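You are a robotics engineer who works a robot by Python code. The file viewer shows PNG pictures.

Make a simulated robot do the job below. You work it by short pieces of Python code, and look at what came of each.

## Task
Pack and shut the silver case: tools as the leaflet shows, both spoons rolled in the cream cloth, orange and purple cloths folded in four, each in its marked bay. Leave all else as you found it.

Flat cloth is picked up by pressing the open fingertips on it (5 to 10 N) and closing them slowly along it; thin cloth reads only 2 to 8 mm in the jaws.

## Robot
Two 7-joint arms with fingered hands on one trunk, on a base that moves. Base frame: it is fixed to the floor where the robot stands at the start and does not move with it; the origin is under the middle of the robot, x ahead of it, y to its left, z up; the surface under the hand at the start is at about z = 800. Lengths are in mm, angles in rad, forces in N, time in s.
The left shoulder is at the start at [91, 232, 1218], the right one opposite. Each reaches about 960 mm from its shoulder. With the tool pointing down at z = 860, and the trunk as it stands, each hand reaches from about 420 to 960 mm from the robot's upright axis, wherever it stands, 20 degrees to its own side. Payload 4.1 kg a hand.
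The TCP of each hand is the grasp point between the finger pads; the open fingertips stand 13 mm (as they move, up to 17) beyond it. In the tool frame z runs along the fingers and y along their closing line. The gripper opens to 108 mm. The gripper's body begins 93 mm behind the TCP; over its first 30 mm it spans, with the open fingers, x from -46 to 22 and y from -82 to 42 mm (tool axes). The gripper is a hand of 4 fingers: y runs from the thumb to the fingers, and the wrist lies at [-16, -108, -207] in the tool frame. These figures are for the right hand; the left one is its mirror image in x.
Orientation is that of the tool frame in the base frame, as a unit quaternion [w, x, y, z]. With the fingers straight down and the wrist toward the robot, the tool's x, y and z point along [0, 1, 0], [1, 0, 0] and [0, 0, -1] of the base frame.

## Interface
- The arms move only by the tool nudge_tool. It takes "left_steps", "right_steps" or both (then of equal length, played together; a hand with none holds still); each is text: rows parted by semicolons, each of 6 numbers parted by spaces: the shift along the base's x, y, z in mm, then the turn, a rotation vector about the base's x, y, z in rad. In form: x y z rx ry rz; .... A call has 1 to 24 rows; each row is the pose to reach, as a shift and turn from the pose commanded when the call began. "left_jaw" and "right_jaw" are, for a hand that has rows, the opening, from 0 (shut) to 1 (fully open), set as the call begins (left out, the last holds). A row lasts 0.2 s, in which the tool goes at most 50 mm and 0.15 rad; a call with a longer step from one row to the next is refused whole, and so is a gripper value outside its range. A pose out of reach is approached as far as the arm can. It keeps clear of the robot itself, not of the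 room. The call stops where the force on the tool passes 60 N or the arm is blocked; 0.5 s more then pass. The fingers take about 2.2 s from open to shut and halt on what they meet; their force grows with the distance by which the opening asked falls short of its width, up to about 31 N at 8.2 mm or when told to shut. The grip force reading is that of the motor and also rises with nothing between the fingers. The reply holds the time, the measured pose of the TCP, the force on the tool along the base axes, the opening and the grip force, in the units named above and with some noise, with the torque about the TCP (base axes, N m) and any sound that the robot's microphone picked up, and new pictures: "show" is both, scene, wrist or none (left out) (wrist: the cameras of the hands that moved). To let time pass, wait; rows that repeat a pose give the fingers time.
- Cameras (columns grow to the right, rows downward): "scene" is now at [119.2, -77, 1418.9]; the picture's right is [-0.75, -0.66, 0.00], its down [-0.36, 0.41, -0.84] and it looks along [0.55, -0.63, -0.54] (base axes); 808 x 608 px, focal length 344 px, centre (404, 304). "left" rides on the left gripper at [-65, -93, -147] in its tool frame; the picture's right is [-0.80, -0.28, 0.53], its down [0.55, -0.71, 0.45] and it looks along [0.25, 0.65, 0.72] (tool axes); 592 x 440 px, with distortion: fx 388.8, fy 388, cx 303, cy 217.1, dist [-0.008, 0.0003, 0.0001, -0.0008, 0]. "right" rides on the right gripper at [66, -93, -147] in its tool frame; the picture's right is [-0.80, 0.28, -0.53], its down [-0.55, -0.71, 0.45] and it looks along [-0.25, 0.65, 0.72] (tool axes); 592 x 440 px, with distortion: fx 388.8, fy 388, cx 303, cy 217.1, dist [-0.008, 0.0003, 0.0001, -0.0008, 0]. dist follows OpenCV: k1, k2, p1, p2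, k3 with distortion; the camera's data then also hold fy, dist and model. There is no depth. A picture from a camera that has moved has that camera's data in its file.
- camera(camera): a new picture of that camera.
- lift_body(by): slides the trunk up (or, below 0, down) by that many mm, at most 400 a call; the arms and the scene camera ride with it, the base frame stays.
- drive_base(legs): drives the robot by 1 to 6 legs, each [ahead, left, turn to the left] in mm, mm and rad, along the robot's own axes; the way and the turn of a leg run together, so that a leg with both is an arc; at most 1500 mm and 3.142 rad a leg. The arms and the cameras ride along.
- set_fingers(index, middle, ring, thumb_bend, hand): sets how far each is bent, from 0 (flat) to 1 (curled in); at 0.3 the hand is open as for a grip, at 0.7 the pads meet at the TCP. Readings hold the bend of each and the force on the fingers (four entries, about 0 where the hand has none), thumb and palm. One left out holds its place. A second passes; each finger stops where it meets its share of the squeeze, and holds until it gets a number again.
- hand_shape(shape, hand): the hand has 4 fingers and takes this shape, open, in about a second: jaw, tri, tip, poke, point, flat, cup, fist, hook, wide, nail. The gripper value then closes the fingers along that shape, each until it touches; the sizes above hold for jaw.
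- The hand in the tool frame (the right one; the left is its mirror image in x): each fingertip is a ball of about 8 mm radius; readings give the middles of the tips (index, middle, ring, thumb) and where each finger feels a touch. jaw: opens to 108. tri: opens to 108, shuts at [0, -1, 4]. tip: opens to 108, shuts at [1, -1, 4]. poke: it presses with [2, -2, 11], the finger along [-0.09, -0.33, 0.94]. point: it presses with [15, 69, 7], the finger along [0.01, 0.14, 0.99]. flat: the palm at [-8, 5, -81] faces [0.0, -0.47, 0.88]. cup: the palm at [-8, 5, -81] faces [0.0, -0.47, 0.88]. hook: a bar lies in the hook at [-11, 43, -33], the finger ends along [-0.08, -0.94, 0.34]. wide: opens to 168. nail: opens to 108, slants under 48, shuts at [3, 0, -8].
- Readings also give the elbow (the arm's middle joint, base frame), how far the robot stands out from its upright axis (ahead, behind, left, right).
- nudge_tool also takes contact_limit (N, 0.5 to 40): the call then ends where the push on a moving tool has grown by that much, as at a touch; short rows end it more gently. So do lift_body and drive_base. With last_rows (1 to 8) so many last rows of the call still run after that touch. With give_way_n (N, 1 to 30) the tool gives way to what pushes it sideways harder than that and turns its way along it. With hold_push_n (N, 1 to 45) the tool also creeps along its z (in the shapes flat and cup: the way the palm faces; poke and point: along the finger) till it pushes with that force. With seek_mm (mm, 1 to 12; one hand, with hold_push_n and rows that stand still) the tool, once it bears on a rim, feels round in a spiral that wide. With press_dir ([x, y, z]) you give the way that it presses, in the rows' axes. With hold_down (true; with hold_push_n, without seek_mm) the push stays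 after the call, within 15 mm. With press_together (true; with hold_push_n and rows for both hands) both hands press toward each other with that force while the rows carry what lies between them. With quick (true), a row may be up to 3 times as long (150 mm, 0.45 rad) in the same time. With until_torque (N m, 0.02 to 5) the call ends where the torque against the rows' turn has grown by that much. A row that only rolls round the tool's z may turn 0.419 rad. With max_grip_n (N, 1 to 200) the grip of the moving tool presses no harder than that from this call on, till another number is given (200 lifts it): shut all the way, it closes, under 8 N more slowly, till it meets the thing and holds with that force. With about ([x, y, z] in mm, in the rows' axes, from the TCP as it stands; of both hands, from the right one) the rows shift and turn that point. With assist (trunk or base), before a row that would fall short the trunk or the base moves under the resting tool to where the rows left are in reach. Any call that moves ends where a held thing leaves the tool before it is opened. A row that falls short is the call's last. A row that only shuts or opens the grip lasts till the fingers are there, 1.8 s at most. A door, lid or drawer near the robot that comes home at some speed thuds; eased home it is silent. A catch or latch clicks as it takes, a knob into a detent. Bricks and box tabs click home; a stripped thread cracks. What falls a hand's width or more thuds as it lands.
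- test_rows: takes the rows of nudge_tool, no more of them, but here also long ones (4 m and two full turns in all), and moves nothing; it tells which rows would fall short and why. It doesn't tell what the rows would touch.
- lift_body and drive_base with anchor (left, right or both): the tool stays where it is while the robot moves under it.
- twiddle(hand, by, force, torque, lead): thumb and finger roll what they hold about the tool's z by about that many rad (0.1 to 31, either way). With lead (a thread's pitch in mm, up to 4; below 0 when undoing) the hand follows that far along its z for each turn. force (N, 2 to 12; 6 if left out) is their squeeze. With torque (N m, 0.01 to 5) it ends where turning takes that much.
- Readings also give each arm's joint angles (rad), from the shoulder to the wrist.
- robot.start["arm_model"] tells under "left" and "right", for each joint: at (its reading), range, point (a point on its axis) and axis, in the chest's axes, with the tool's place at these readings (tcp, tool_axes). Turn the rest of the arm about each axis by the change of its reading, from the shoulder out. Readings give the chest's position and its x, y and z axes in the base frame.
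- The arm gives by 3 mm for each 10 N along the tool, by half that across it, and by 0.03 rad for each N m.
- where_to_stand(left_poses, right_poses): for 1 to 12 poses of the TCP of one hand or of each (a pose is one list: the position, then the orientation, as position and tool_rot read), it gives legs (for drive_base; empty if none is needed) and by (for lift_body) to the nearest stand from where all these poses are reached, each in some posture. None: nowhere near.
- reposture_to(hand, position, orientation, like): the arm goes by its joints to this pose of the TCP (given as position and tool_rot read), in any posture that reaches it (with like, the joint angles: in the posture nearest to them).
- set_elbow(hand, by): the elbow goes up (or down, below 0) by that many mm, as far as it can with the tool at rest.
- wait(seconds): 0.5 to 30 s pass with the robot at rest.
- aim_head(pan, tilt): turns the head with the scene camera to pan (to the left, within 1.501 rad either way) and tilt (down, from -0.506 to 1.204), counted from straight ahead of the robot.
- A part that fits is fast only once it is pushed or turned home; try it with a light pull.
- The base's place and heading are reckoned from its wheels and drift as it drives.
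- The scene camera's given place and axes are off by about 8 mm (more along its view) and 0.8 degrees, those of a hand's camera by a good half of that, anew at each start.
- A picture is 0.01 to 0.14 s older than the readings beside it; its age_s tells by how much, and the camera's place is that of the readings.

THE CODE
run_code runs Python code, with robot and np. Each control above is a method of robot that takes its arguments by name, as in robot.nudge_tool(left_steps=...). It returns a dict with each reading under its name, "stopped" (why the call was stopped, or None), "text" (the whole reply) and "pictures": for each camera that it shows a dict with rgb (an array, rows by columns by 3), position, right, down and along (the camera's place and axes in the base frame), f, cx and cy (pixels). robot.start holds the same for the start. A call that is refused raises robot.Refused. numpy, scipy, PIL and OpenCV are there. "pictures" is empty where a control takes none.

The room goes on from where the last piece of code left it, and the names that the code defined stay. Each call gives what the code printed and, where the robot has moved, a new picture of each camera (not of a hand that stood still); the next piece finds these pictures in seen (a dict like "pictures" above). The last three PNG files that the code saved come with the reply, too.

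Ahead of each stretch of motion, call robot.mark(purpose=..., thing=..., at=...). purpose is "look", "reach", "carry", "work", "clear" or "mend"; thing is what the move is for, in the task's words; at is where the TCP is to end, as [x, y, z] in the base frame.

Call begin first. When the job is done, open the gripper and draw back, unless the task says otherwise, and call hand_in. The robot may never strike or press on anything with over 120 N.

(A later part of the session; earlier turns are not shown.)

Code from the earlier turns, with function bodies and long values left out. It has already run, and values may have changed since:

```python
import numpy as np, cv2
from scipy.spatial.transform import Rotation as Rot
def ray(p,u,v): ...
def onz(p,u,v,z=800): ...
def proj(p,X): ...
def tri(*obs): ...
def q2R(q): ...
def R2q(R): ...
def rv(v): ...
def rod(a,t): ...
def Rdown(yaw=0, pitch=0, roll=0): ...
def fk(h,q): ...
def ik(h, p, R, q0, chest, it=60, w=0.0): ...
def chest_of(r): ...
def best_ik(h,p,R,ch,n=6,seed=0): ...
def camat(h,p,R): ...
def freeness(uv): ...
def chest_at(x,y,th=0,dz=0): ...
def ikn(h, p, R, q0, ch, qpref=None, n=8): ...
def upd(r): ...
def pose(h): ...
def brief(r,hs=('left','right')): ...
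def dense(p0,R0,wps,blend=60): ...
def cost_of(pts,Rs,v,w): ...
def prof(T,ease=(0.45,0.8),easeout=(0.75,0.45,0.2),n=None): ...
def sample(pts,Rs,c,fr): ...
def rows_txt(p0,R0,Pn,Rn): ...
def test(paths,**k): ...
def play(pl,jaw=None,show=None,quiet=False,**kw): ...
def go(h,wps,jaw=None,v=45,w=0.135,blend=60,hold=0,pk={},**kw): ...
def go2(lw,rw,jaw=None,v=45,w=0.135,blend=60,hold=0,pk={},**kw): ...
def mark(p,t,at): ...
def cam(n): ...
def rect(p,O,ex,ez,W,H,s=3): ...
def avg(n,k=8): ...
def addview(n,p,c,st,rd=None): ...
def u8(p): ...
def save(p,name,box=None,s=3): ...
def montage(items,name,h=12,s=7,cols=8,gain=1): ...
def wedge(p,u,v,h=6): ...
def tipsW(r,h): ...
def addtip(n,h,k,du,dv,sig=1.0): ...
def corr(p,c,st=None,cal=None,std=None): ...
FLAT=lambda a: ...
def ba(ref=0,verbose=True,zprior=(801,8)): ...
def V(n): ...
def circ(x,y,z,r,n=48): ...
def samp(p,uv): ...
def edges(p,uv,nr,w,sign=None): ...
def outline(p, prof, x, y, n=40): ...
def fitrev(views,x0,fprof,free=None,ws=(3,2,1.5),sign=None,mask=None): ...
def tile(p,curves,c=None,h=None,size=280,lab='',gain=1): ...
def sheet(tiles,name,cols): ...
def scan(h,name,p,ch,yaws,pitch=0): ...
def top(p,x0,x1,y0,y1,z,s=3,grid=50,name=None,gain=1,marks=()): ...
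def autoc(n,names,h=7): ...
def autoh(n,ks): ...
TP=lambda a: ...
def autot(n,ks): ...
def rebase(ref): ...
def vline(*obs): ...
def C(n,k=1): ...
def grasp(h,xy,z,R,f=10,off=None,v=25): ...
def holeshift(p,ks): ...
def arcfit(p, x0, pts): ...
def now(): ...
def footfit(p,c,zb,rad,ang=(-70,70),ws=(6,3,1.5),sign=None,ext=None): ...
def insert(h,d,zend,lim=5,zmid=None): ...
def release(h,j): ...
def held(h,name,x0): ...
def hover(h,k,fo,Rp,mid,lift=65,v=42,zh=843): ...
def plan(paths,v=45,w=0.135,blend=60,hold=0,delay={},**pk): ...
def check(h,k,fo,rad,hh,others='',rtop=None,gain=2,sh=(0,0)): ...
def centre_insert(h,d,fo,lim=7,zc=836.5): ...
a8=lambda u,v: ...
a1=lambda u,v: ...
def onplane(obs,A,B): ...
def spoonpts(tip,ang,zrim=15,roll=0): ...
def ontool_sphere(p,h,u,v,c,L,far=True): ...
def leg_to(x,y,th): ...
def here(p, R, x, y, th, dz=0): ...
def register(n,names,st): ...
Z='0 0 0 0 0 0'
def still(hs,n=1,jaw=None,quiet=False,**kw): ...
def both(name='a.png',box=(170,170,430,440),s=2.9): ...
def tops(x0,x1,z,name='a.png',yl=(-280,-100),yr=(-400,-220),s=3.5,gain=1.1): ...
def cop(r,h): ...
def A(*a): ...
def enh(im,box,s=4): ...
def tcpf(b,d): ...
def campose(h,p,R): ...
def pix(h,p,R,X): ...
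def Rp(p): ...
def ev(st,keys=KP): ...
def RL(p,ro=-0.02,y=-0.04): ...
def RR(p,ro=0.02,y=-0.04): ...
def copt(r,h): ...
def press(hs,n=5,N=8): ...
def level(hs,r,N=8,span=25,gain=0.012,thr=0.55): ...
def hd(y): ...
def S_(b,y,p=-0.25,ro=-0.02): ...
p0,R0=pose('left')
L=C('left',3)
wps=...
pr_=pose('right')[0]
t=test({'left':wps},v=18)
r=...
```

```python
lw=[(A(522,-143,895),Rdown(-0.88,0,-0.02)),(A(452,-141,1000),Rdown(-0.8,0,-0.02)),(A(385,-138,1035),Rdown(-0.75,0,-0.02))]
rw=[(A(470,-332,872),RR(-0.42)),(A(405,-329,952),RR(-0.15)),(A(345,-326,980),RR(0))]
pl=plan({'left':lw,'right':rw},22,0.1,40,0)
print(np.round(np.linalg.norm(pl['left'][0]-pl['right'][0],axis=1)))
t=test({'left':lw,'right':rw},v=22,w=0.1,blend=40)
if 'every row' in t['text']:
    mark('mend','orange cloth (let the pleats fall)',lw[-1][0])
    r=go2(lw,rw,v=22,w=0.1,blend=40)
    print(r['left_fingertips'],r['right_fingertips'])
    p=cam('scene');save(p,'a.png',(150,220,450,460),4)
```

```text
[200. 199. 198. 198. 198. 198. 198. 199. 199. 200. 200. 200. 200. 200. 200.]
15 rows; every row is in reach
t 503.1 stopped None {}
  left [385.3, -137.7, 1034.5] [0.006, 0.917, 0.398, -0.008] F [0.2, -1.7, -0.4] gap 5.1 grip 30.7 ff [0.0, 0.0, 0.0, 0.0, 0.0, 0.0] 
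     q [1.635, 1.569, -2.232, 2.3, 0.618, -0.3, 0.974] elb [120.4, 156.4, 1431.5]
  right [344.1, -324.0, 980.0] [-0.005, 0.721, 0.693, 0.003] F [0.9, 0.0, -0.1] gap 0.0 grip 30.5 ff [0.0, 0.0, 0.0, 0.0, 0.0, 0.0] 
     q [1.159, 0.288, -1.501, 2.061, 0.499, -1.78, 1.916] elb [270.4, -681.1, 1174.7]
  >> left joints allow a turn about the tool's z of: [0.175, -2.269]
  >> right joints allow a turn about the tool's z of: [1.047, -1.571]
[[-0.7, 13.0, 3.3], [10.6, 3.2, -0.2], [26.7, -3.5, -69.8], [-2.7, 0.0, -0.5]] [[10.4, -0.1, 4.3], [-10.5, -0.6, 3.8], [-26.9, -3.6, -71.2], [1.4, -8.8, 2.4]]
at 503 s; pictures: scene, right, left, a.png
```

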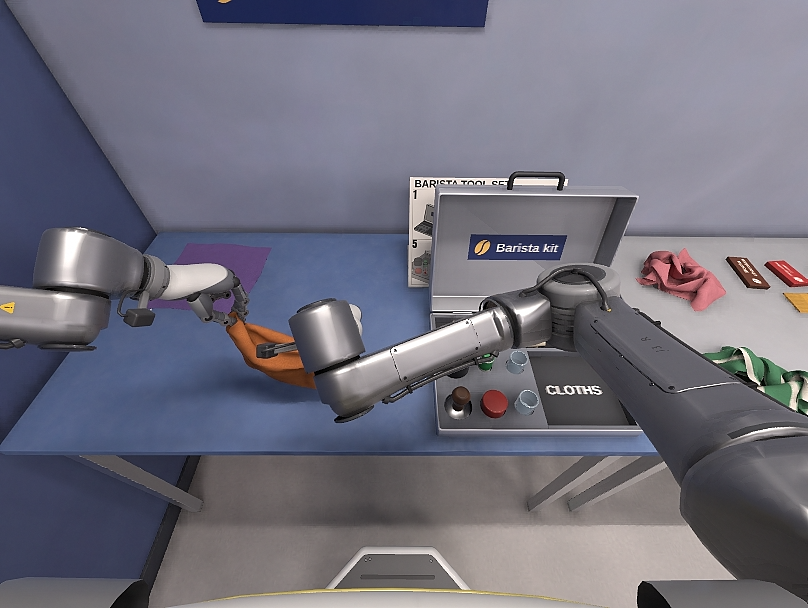

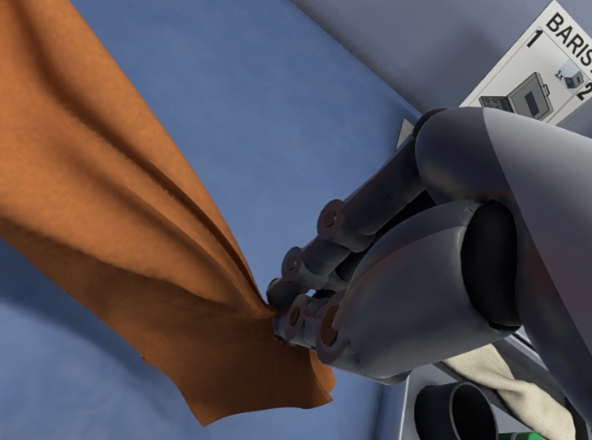

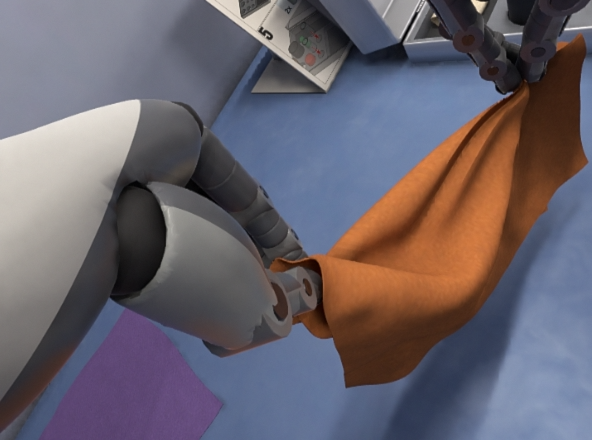

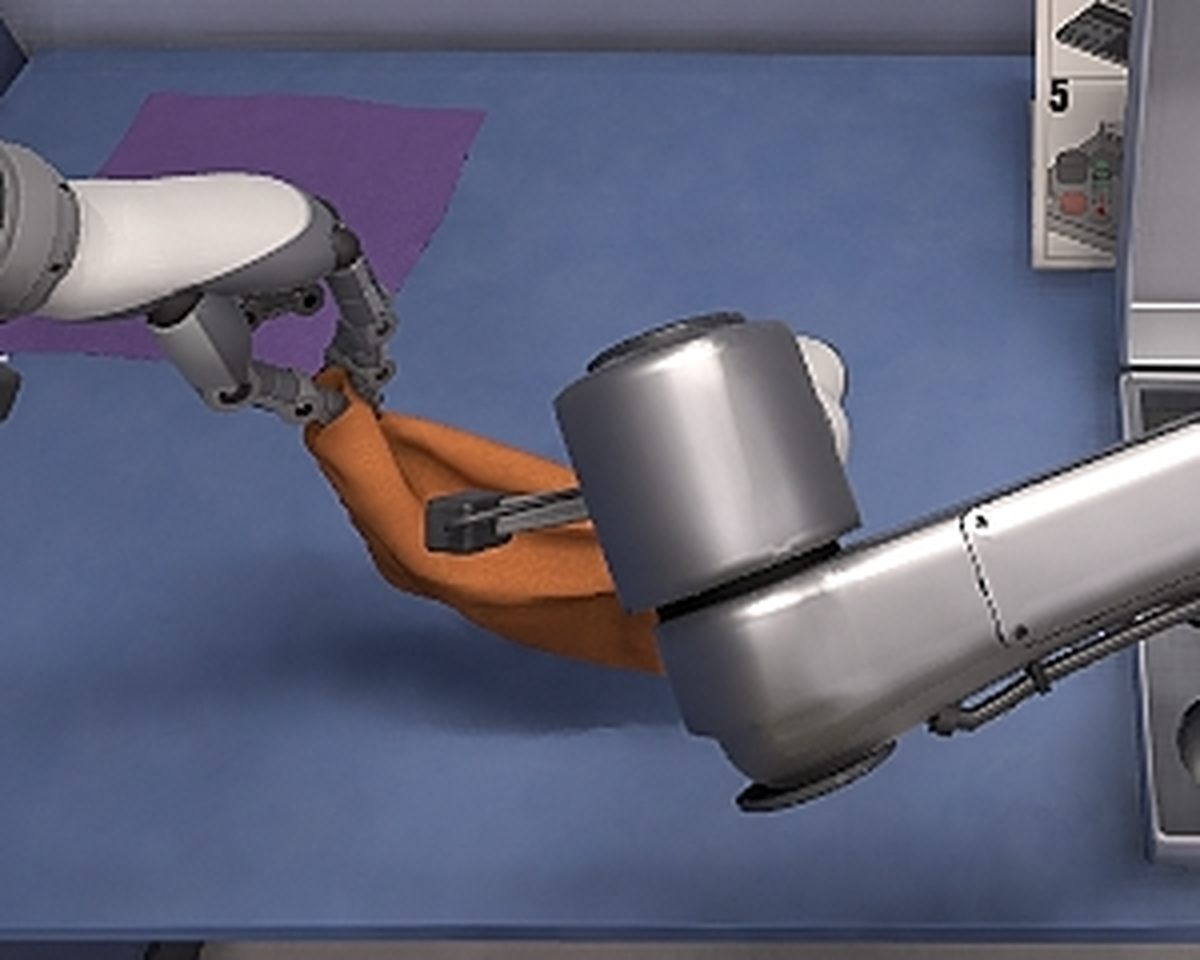

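```python
L=C('left',4);Rr_=C('right',4);S=C('scene',6)
save(np.clip(L['rgb']*1.3,0,255),'a.png',(260,20,592,420),3.0)
save(np.clip(Rr_['rgb']*1.5,0,255),'b.png',(0,0,400,440),2.6)
save(np.clip(S['rgb']*1.4,0,255),'c.png',(210,295,330,400),9)
```

```text
at 504 s; pictures: a.png, b.png, c.png
```

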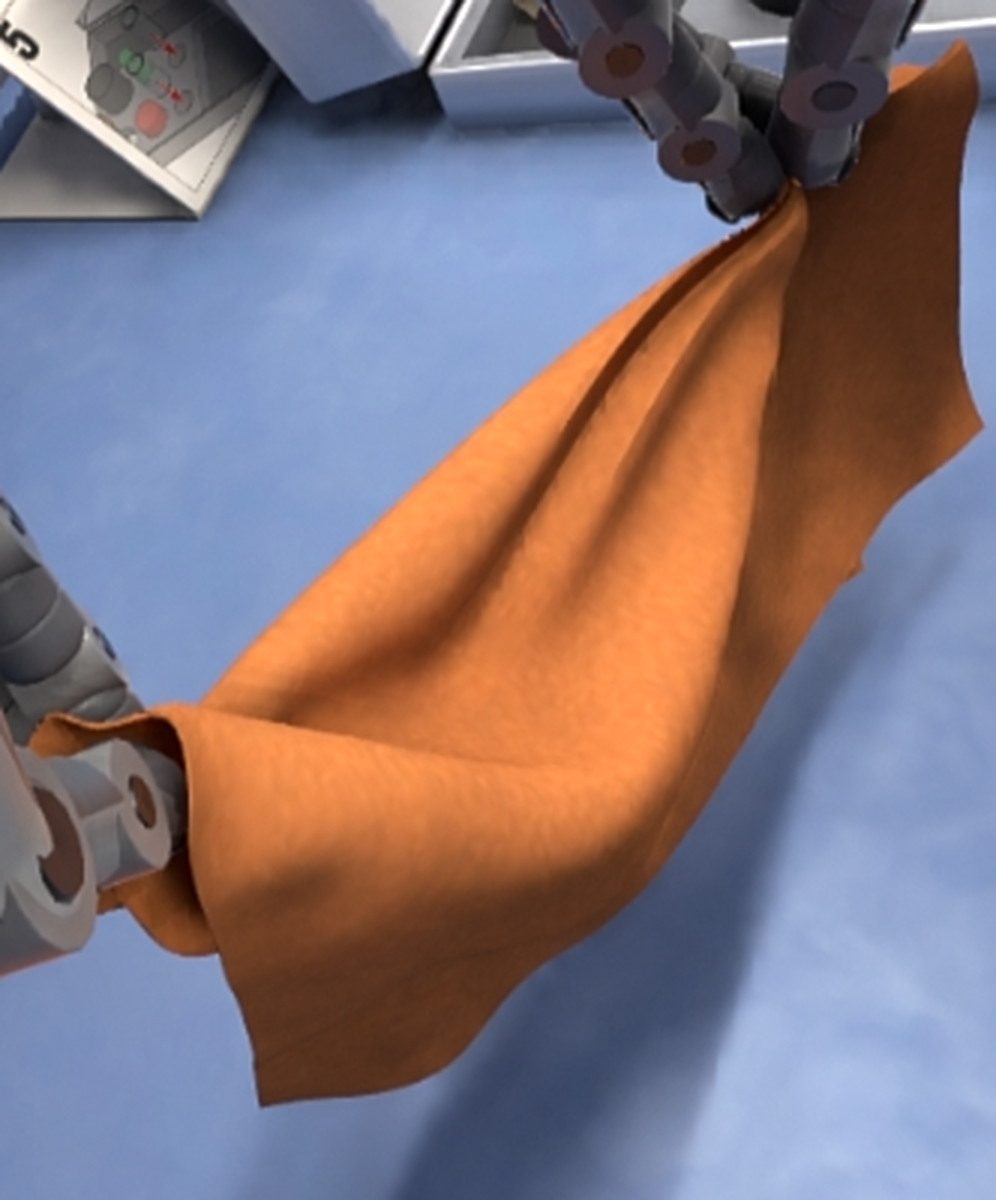

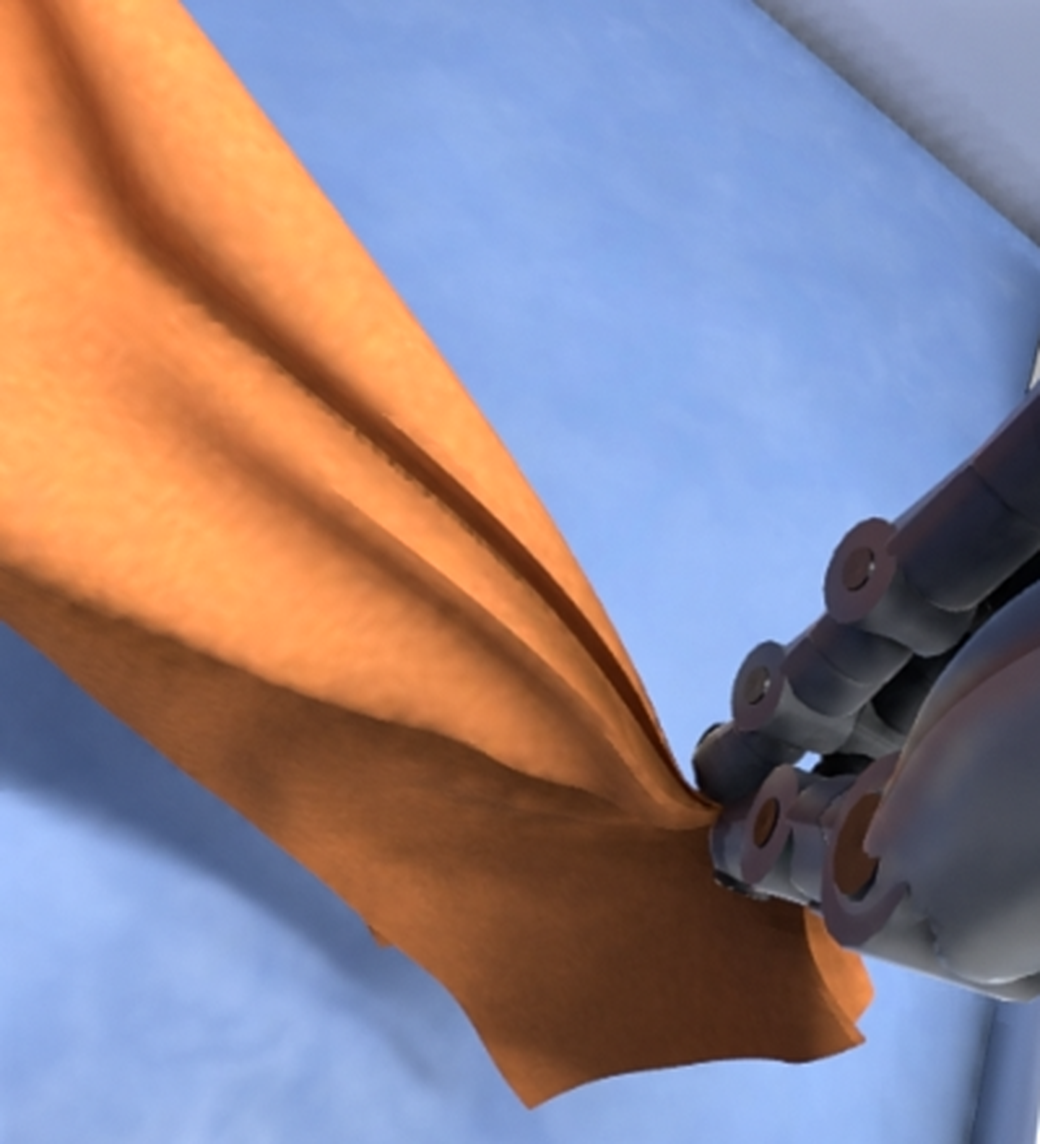

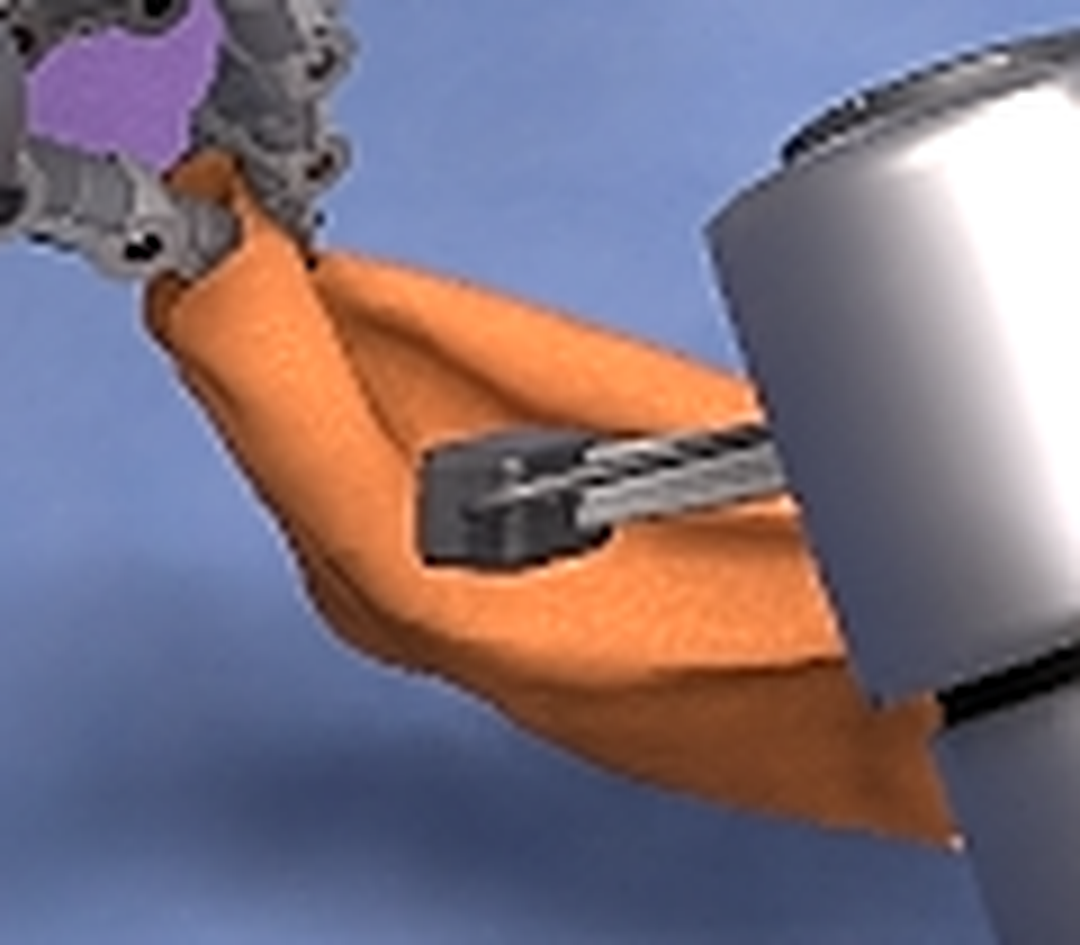

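```python
print('N left',tri((L,346.7,388.3),(S,248.3,366.7)))
print('N right',tri((L,587.5,162),(Rr_,203.5,425.5)))
print('F right',tri((L,546.5,210),(Rr_,148,363)))
print('lip',tri((L,580,34),(Rr_,332,400)))
o,dd=ray(L,346.7,388.3)
for z in (830,850,870,900,930,960): 
    X=o+dd*(z-o[2])/dd[2];print(z,X,proj(S,X))
```

```text
N left (array([435.58, -90.04, 820.89]), [12.8, 12.8])
N right (array([ 306.48, -342.62,  849.32]), [2.0, 2.0])
F right (array([ 326.15, -292.62,  850.52]), [2.0, 2.0])
lip (array([ 312.93, -351.98,  975.31]), [1.9, 1.9])
830 [444.74 -93.93 830.  ] [251.52 355.93]
850 [434.9 -95.3 850. ] [248.39 354.84]
870 [425.05 -96.67 870.  ] [245.09 353.7 ]
900 [410.27 -98.72 900.  ] [239.78 351.85]
930 [ 395.5  -100.78  930.  ] [233.98 349.84]
960 [ 380.73 -102.83  960.  ] [227.63 347.64]
at 504 s; pictures: none, as the robot has not moved
```

```python
lw=[(A(325,-134,1005),Rdown(-0.75,0,-0.02)),(A(315,-134,958),Rdown(-0.75,0,-0.02)),(A(380,-134,915),Rdown(-0.85,0.1,-0.02)),(A(470,-134,860),Rdown(-1.05,0.3,-0.02)),(A(535,-136,828),Rdown(-1.2,0.45,-0.02))]
rw=[(A(330,-326,962),RR(0)),(A(330,-328,935),RR(0)),(A(375,-330,897),RR(-0.15)),(A(440,-332,852),RR(-0.42)),(A(488,-333,829),RR(-0.58))]
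def sync(lw,rw,ns):
    # piecewise-synchronous rows: ns rows per leg, smoothed
    from scipy.spatial.transform import Slerp
    from scipy.ndimage import gaussian_filter1d as gf
    out={}
    for h,w in (('left',lw),('right',rw)):
        if w is None: continue
        p0,R0=pose(h);P=np.array([p0]+[x[0] for x in w]);V=np.array([Rot.from_matrix(R@R0.T).as_rotvec() for R in [R0]+[x[1] for x in w]])
        T=np.r_[0,np.cumsum(ns)];k=np.arange(-3,T[-1]+5)
        X=np.stack([np.interp(k,T,c) for c in np.hstack([P,V]).T],1)
        X=gf(X,0.9,axis=0,mode='nearest')[3:T[-1]+6];X[-1]=np.hstack([P,V])[-1]
        out[h]=(X[:,:3],np.array([Rot.from_rotvec(v).as_matrix()@R0 for v in X[:,3:]]))
    return out
def testpl(pl):
    n=len(next(iter(pl.values()))[0]);idx=np.unique(np.round(np.linspace(0,n-1,min(n,24))).astype(int))
    t=robot.test_rows(**{h+'_steps':rows_txt(*pose(h),pl[h][0][idx],pl[h][1][idx]) for h in pl})
    print(n,'rows;',' | '.join(l for l in t['text'].split('\n') if 'fingertips at' not in l)); return 'every row' in t['text']
pl=sync(lw,rw,[3,2,4,5,5])
print(np.round(np.linalg.norm(pl['left'][0]-pl['right'][0],axis=1)))
print(np.round(pl['left'][0]))
testpl(pl)
```

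```text
[198. 197. 196. 196. 196. 196. 196. 196. 196. 197. 197. 198. 199. 199. 200. 201. 201. 201. 202. 202. 203. 203.]
[[ 379. -137. 1031.]
 [ 364. -136. 1024.]
 [ 346. -135. 1014.]
 [ 330. -134. 1001.]
 [ 321. -134.  981.]
 [ 322. -134.  962.]
 [ 332. -134.  948.]
 [ 348. -134.  937.]
 [ 364. -134.  926.]
 [ 381. -134.  915.]
 [ 398. -134.  904.]
 [ 416. -134.  893.]
 [ 434. -134.  882.]
 [ 452. -134.  871.]
 [ 468. -134.  861.]
 [ 483. -134.  854.]
 [ 496. -135.  847.]
 [ 509. -135.  841.]
 [ 521. -136.  835.]
 [ 531. -136.  830.]
 [ 534. -136.  828.]
 [ 535. -136.  828.]]
22 rows; every row is in reach
at 504 s; pictures: scene
```

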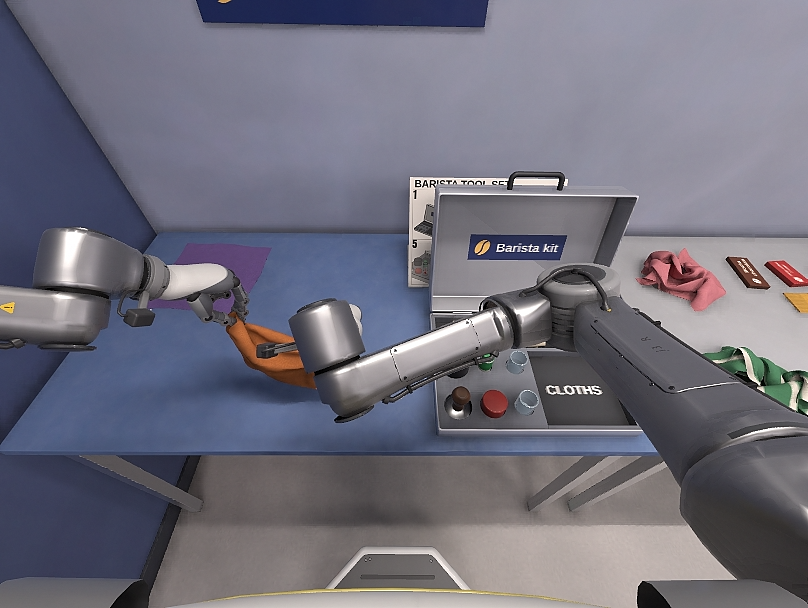

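```python
mark('mend','orange cloth (lay it flat again)',lw[-1][0])
r=play(pl)
print(r['left_fingertips'],r['right_fingertips'])
p=C('scene',4);top(p,290,600,-430,-60,804,3.5,grid=20,name='b.png',gain=1.25)
```

```text
t 508.9 stopped None {}
  left [535.9, -135.6, 828.7] [0.219, 0.958, 0.182, 0.032] F [-0.2, 0.4, 0.5] gap 4.5 grip 31.4 ff [0.0, 0.0, 0.0, 0.0, 0.0, 0.0] 
     q [0.782, 0.934, -1.525, 0.946, 0.101, 0.838, 0.934] elb [196.4, 71.8, 1159.3]
  right [489.3, -334.2, 828.6] [-0.214, 0.689, 0.666, -0.19] F [-0.5, -0.8, 0.3] gap 0.0 grip 31.0 ff [0.0, 0.0, 0.1, 0.1, 0.0, 0.0] 
     q [1.187, 0.031, -1.382, 0.888, 1.182, -1.227, 1.094] elb [266.6, -581.7, 1162.3]
  >> left joints allow a turn about the tool's z of: [0.524, -4.189]
  >> right joints allow a turn about the tool's z of: [0.349, -0.873]
[[-1.0, 13.7, 4.8], [10.6, 3.2, -0.2], [26.7, -3.5, -69.8], [-2.4, 0.5, -1.5]] [[10.1, 0.2, 3.7], [-9.8, 1.5, 4.1], [-26.9, -3.6, -71.2], [1.4, -8.8, 2.4]]
at 509 s; pictures: scene, right, left, b.png
```

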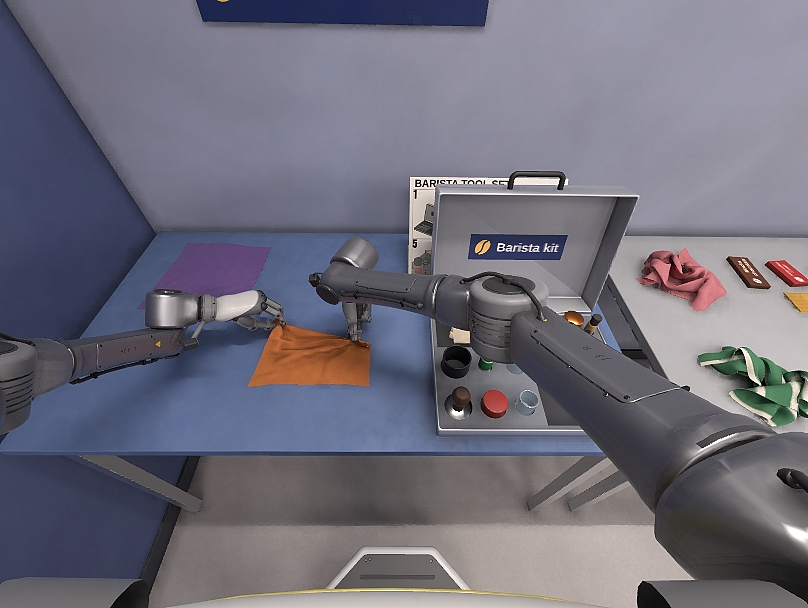

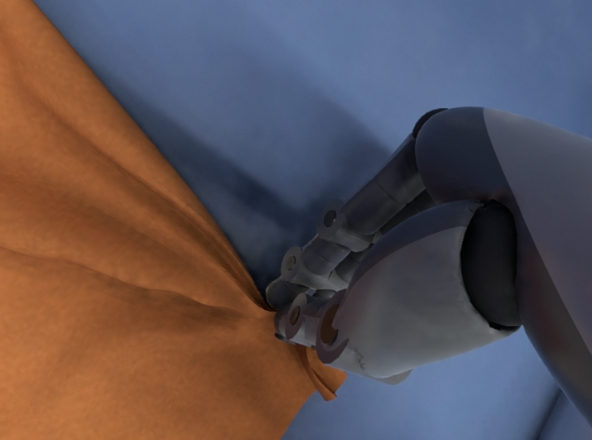

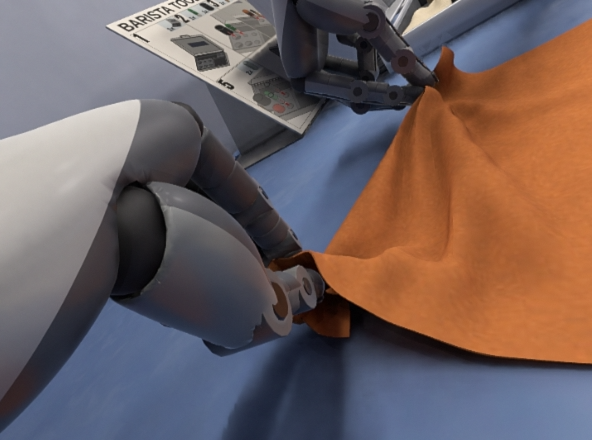

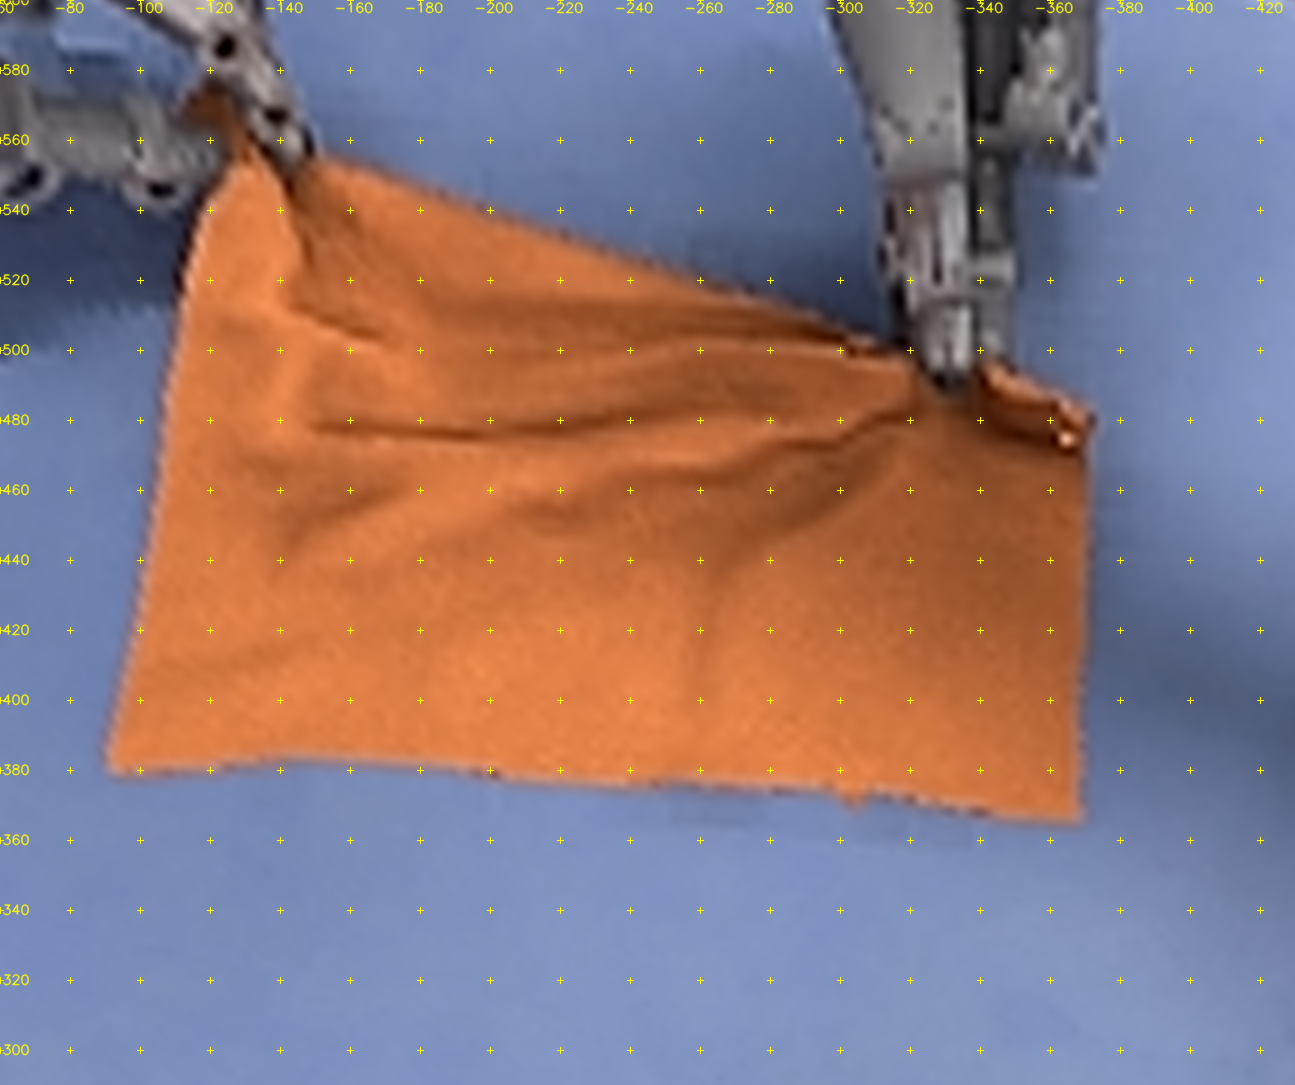

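```python
mark('clear','orange cloth',(520,-112,860))
r=still(('left',),2,jaw=0.3,quiet=True)
p0,R0=pose('left')
r=go('left',[(p0+[-6,20,6],R0),(A(490,-105,865),Rdown(-0.8,0.2,-0.02)),(A(440,-112,870),Rdown(-0.5,0,-0.02))],v=22,blend=20)
p=C('scene',4);top(p,340,600,-430,-60,804,3.5,grid=20,name='b.png',gain=1.25)
L=C('left',3);save(np.clip(L['rgb']*1.2,0,255),'a.png',None,2.2)
```

```text
t 512.9 stopped None {}
  left [437.9, -110.3, 870.6] [0.006, 0.858, 0.514, -0.009] F [0.4, 0.2, -0.6] gap 33.1 grip 0.0 ff [0.1, 0.0, 0.1, 0.0, 0.1, 0.0] 
     q [0.949, 1.318, -1.752, 1.897, 0.171, -0.361, 1.41] elb [159.7, 147.1, 1283.2]
  >> left joints allow a turn about the tool's z of: [6.283, -2.269]
at 513 s; pictures: scene, left, b.png, a.png
```

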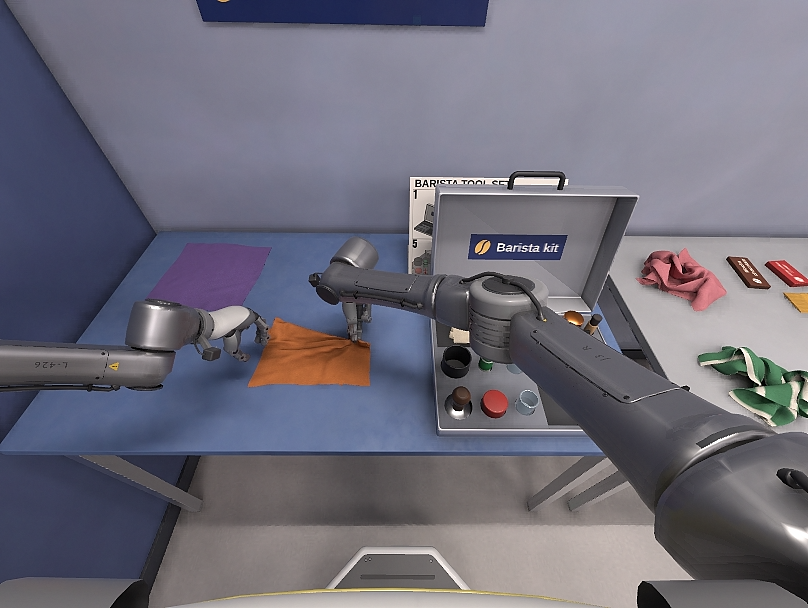

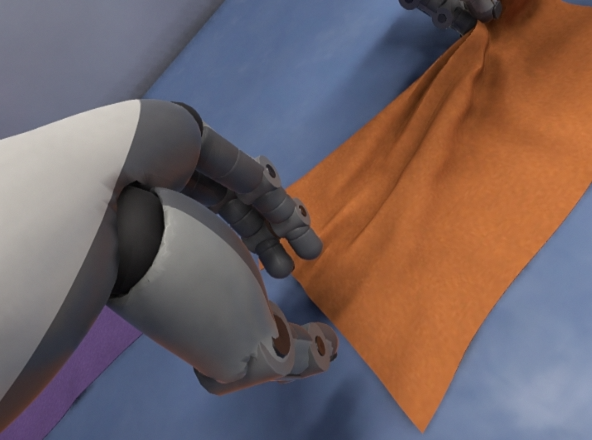

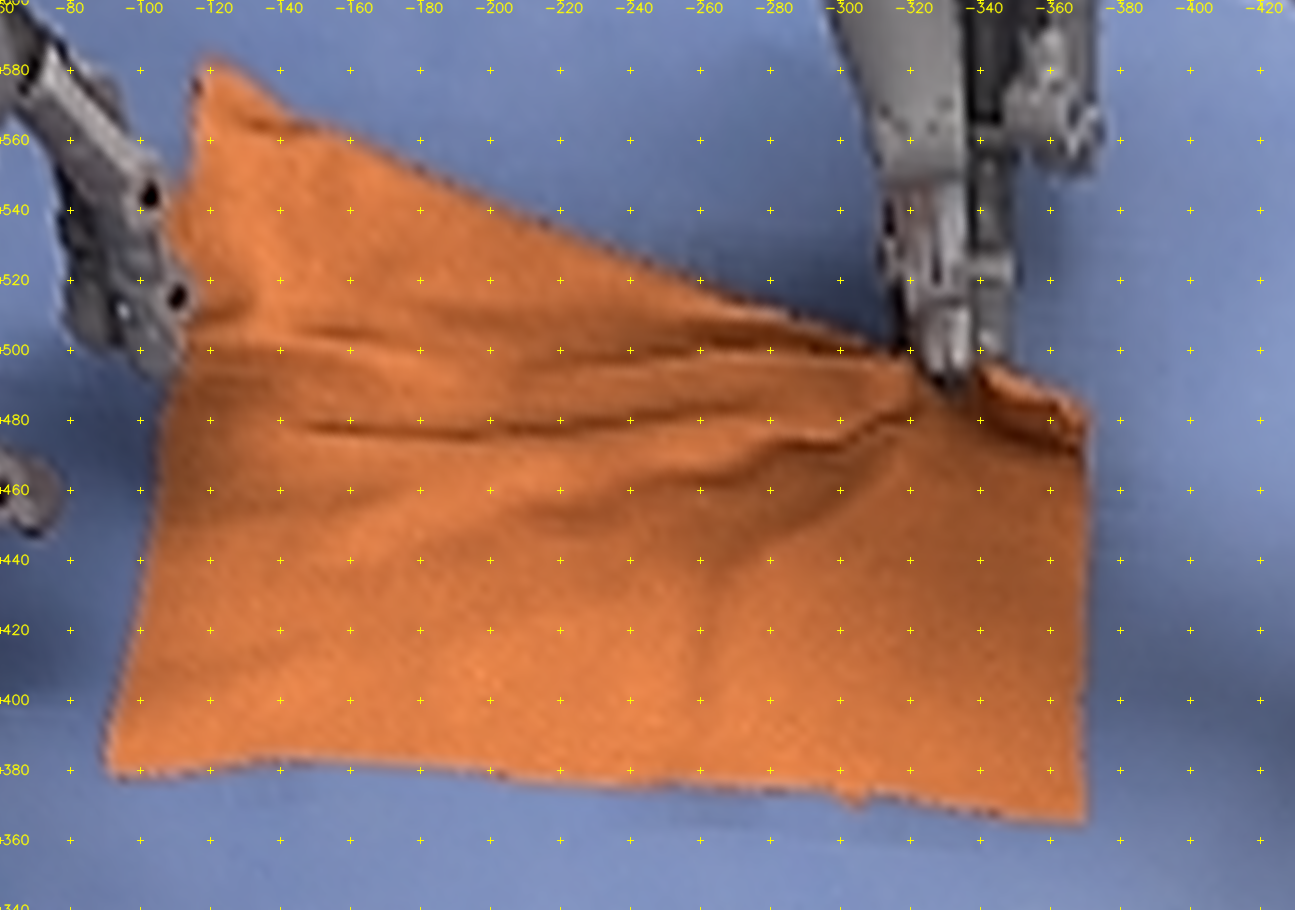

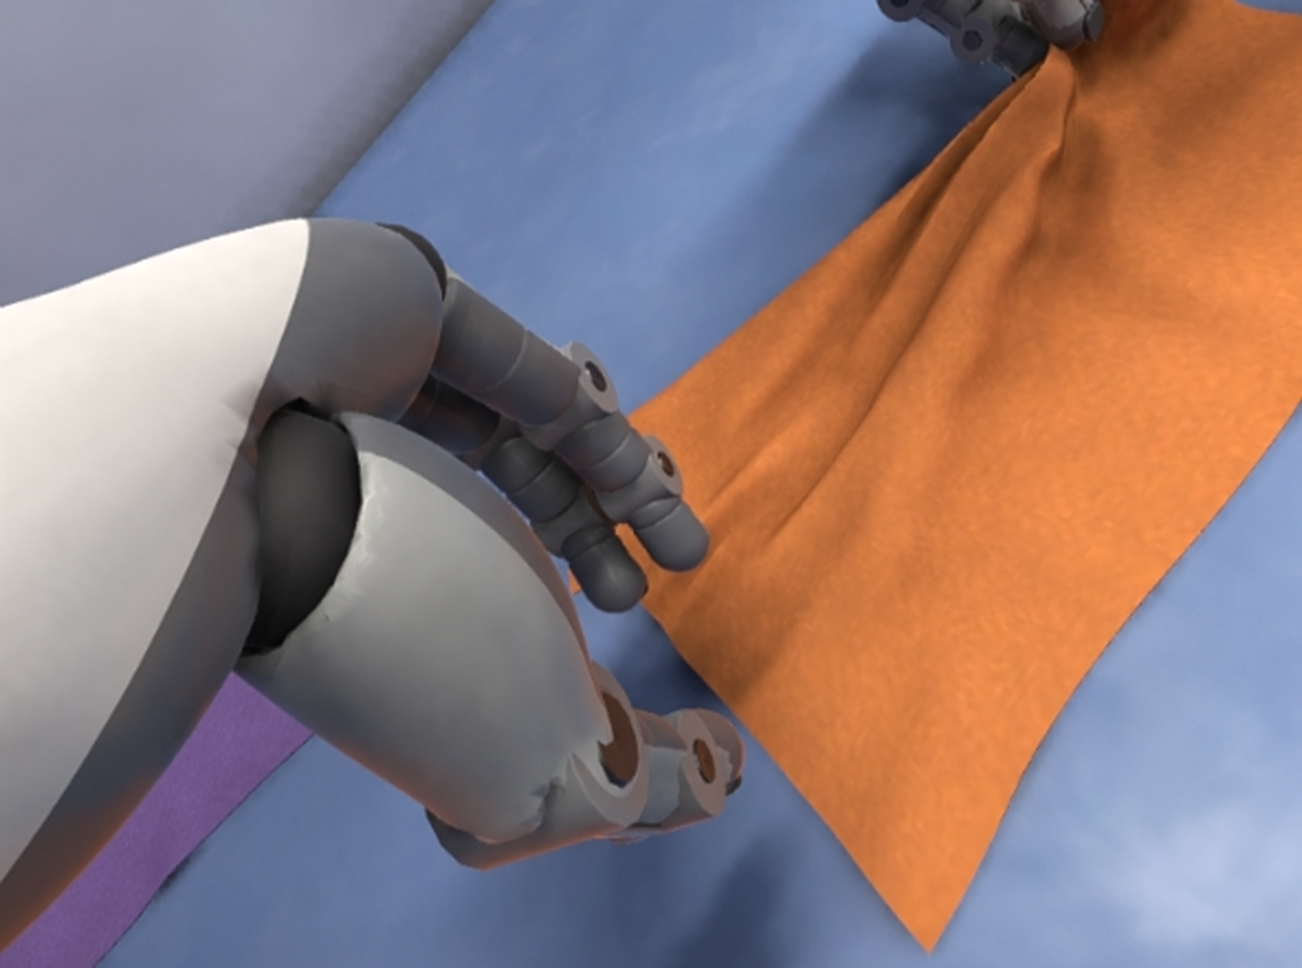

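```python
mark('mend','orange cloth (near-left corner)',(413.5,-130,813))
r=go('left',[(A(416,-128,838),Rdown(0.44,0.0,-0.02)),(A(413.5,-130,817.5),Rdown(0.44,0.0,-0.02))],v=20,blend=12,quiet=True)
r=press(('left',),5,8)
L=C('left',2);save(L,'a.png',(160,150,520,440),3.4)
```

```text
left [415.5, -132.9, 812.5] [2.9 6.5 7.8] [[-8.1, 22.8, 3.9], [8.9, 23.3, 4.7], [27.2, -7.7, -59.3], [2.2, -25.3, 2.8]]
at 517 s; pictures: scene, left, a.png
```

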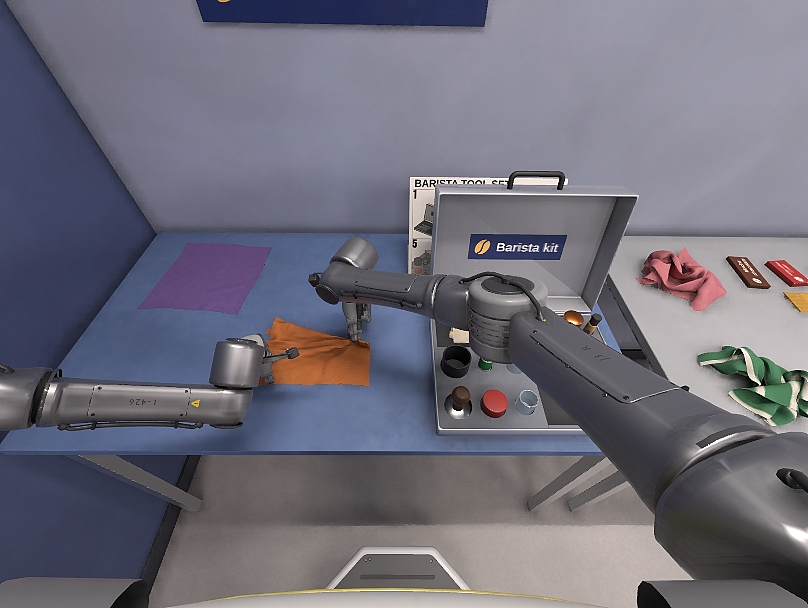

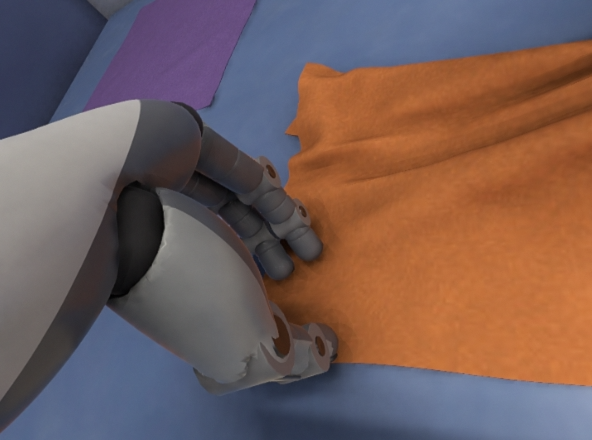

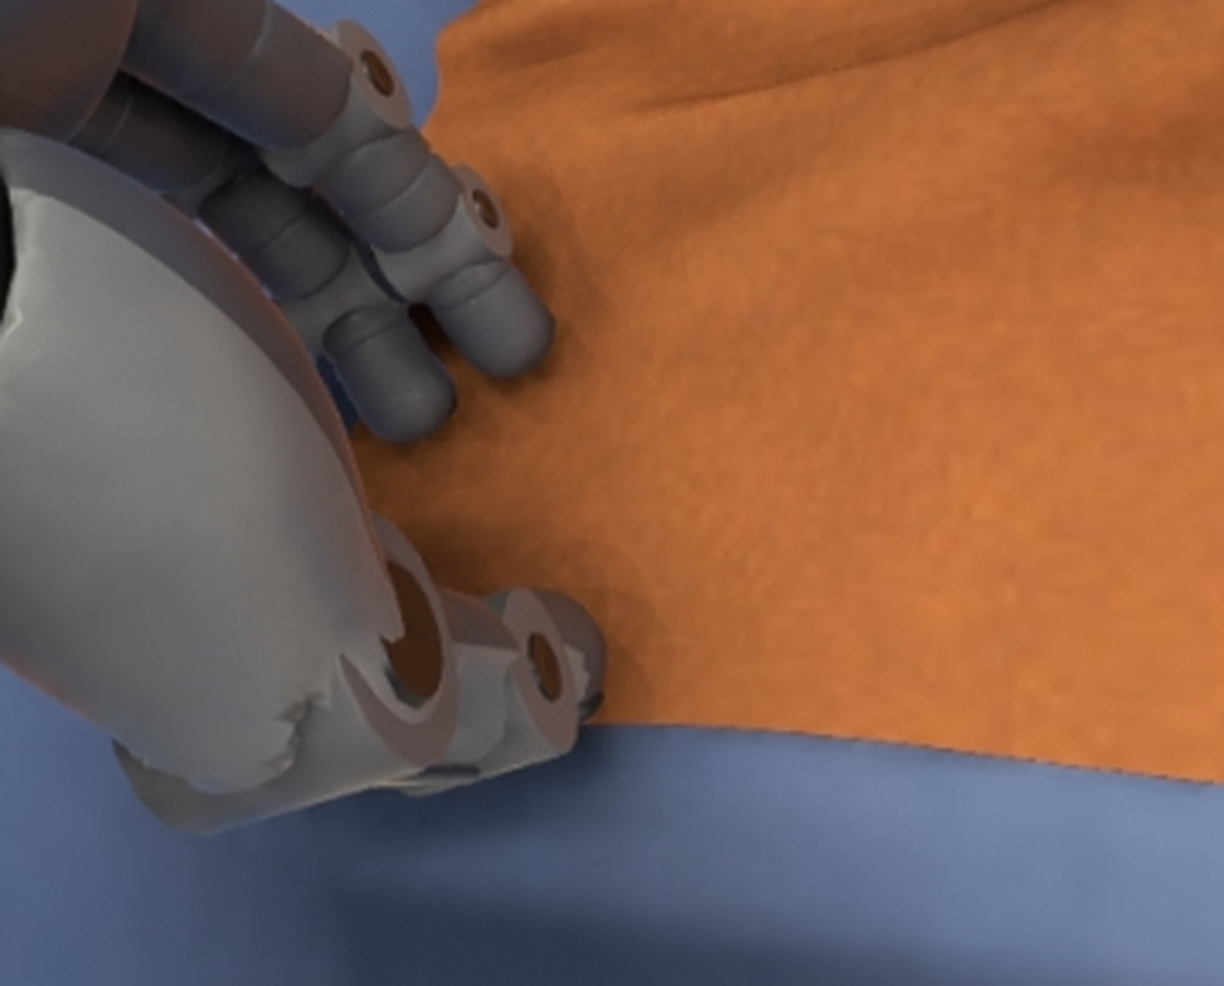

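```python
r=upd(robot.nudge_tool(left_steps='; '.join([Z]*6),left_jaw=0.0,hold_push_n=7))
print(r['left_finger_gap'],r['left_grip_force'],r['left_fingertips'])
p0,R0=pose('left')
r=go('left',[(p0+[0,0,9],R0),(p0+[8,-3,32],R0)],jaw=0,v=6,blend=5)
print(r['left_fingertips'])
L=C('left',2);save(L,'a.png',(160,150,520,440),3.4)
```

```text
0.0 0.2 [[-11.1, 2.8, 5.3], [9.1, 6.4, 4.5], [27.2, -7.7, -59.3], [0.4, -12.7, 3.4]]
t 521.0 stopped None {}
  left [421.5, -134.9, 842.1] [0.006, 0.539, 0.842, -0.006] F [-0.5, 0.1, -0.4] gap 0.0 grip 31.4 ff [0.1, 0.0, 0.0, 0.0, 0.0, 0.1] 
     q [0.777, 1.093, -1.552, 2.033, 0.236, -1.281, 2.07] elb [173.1, 113.8, 1198.5]
  >> left joints allow a turn about the tool's z of: [4.189, -1.396]
[[-12.0, 5.1, 4.9], [10.9, -10.2, -3.2], [27.3, -5.7, -67.4], [-3.1, 2.1, 0.6]]
at 521 s; pictures: scene, left, a.png
```

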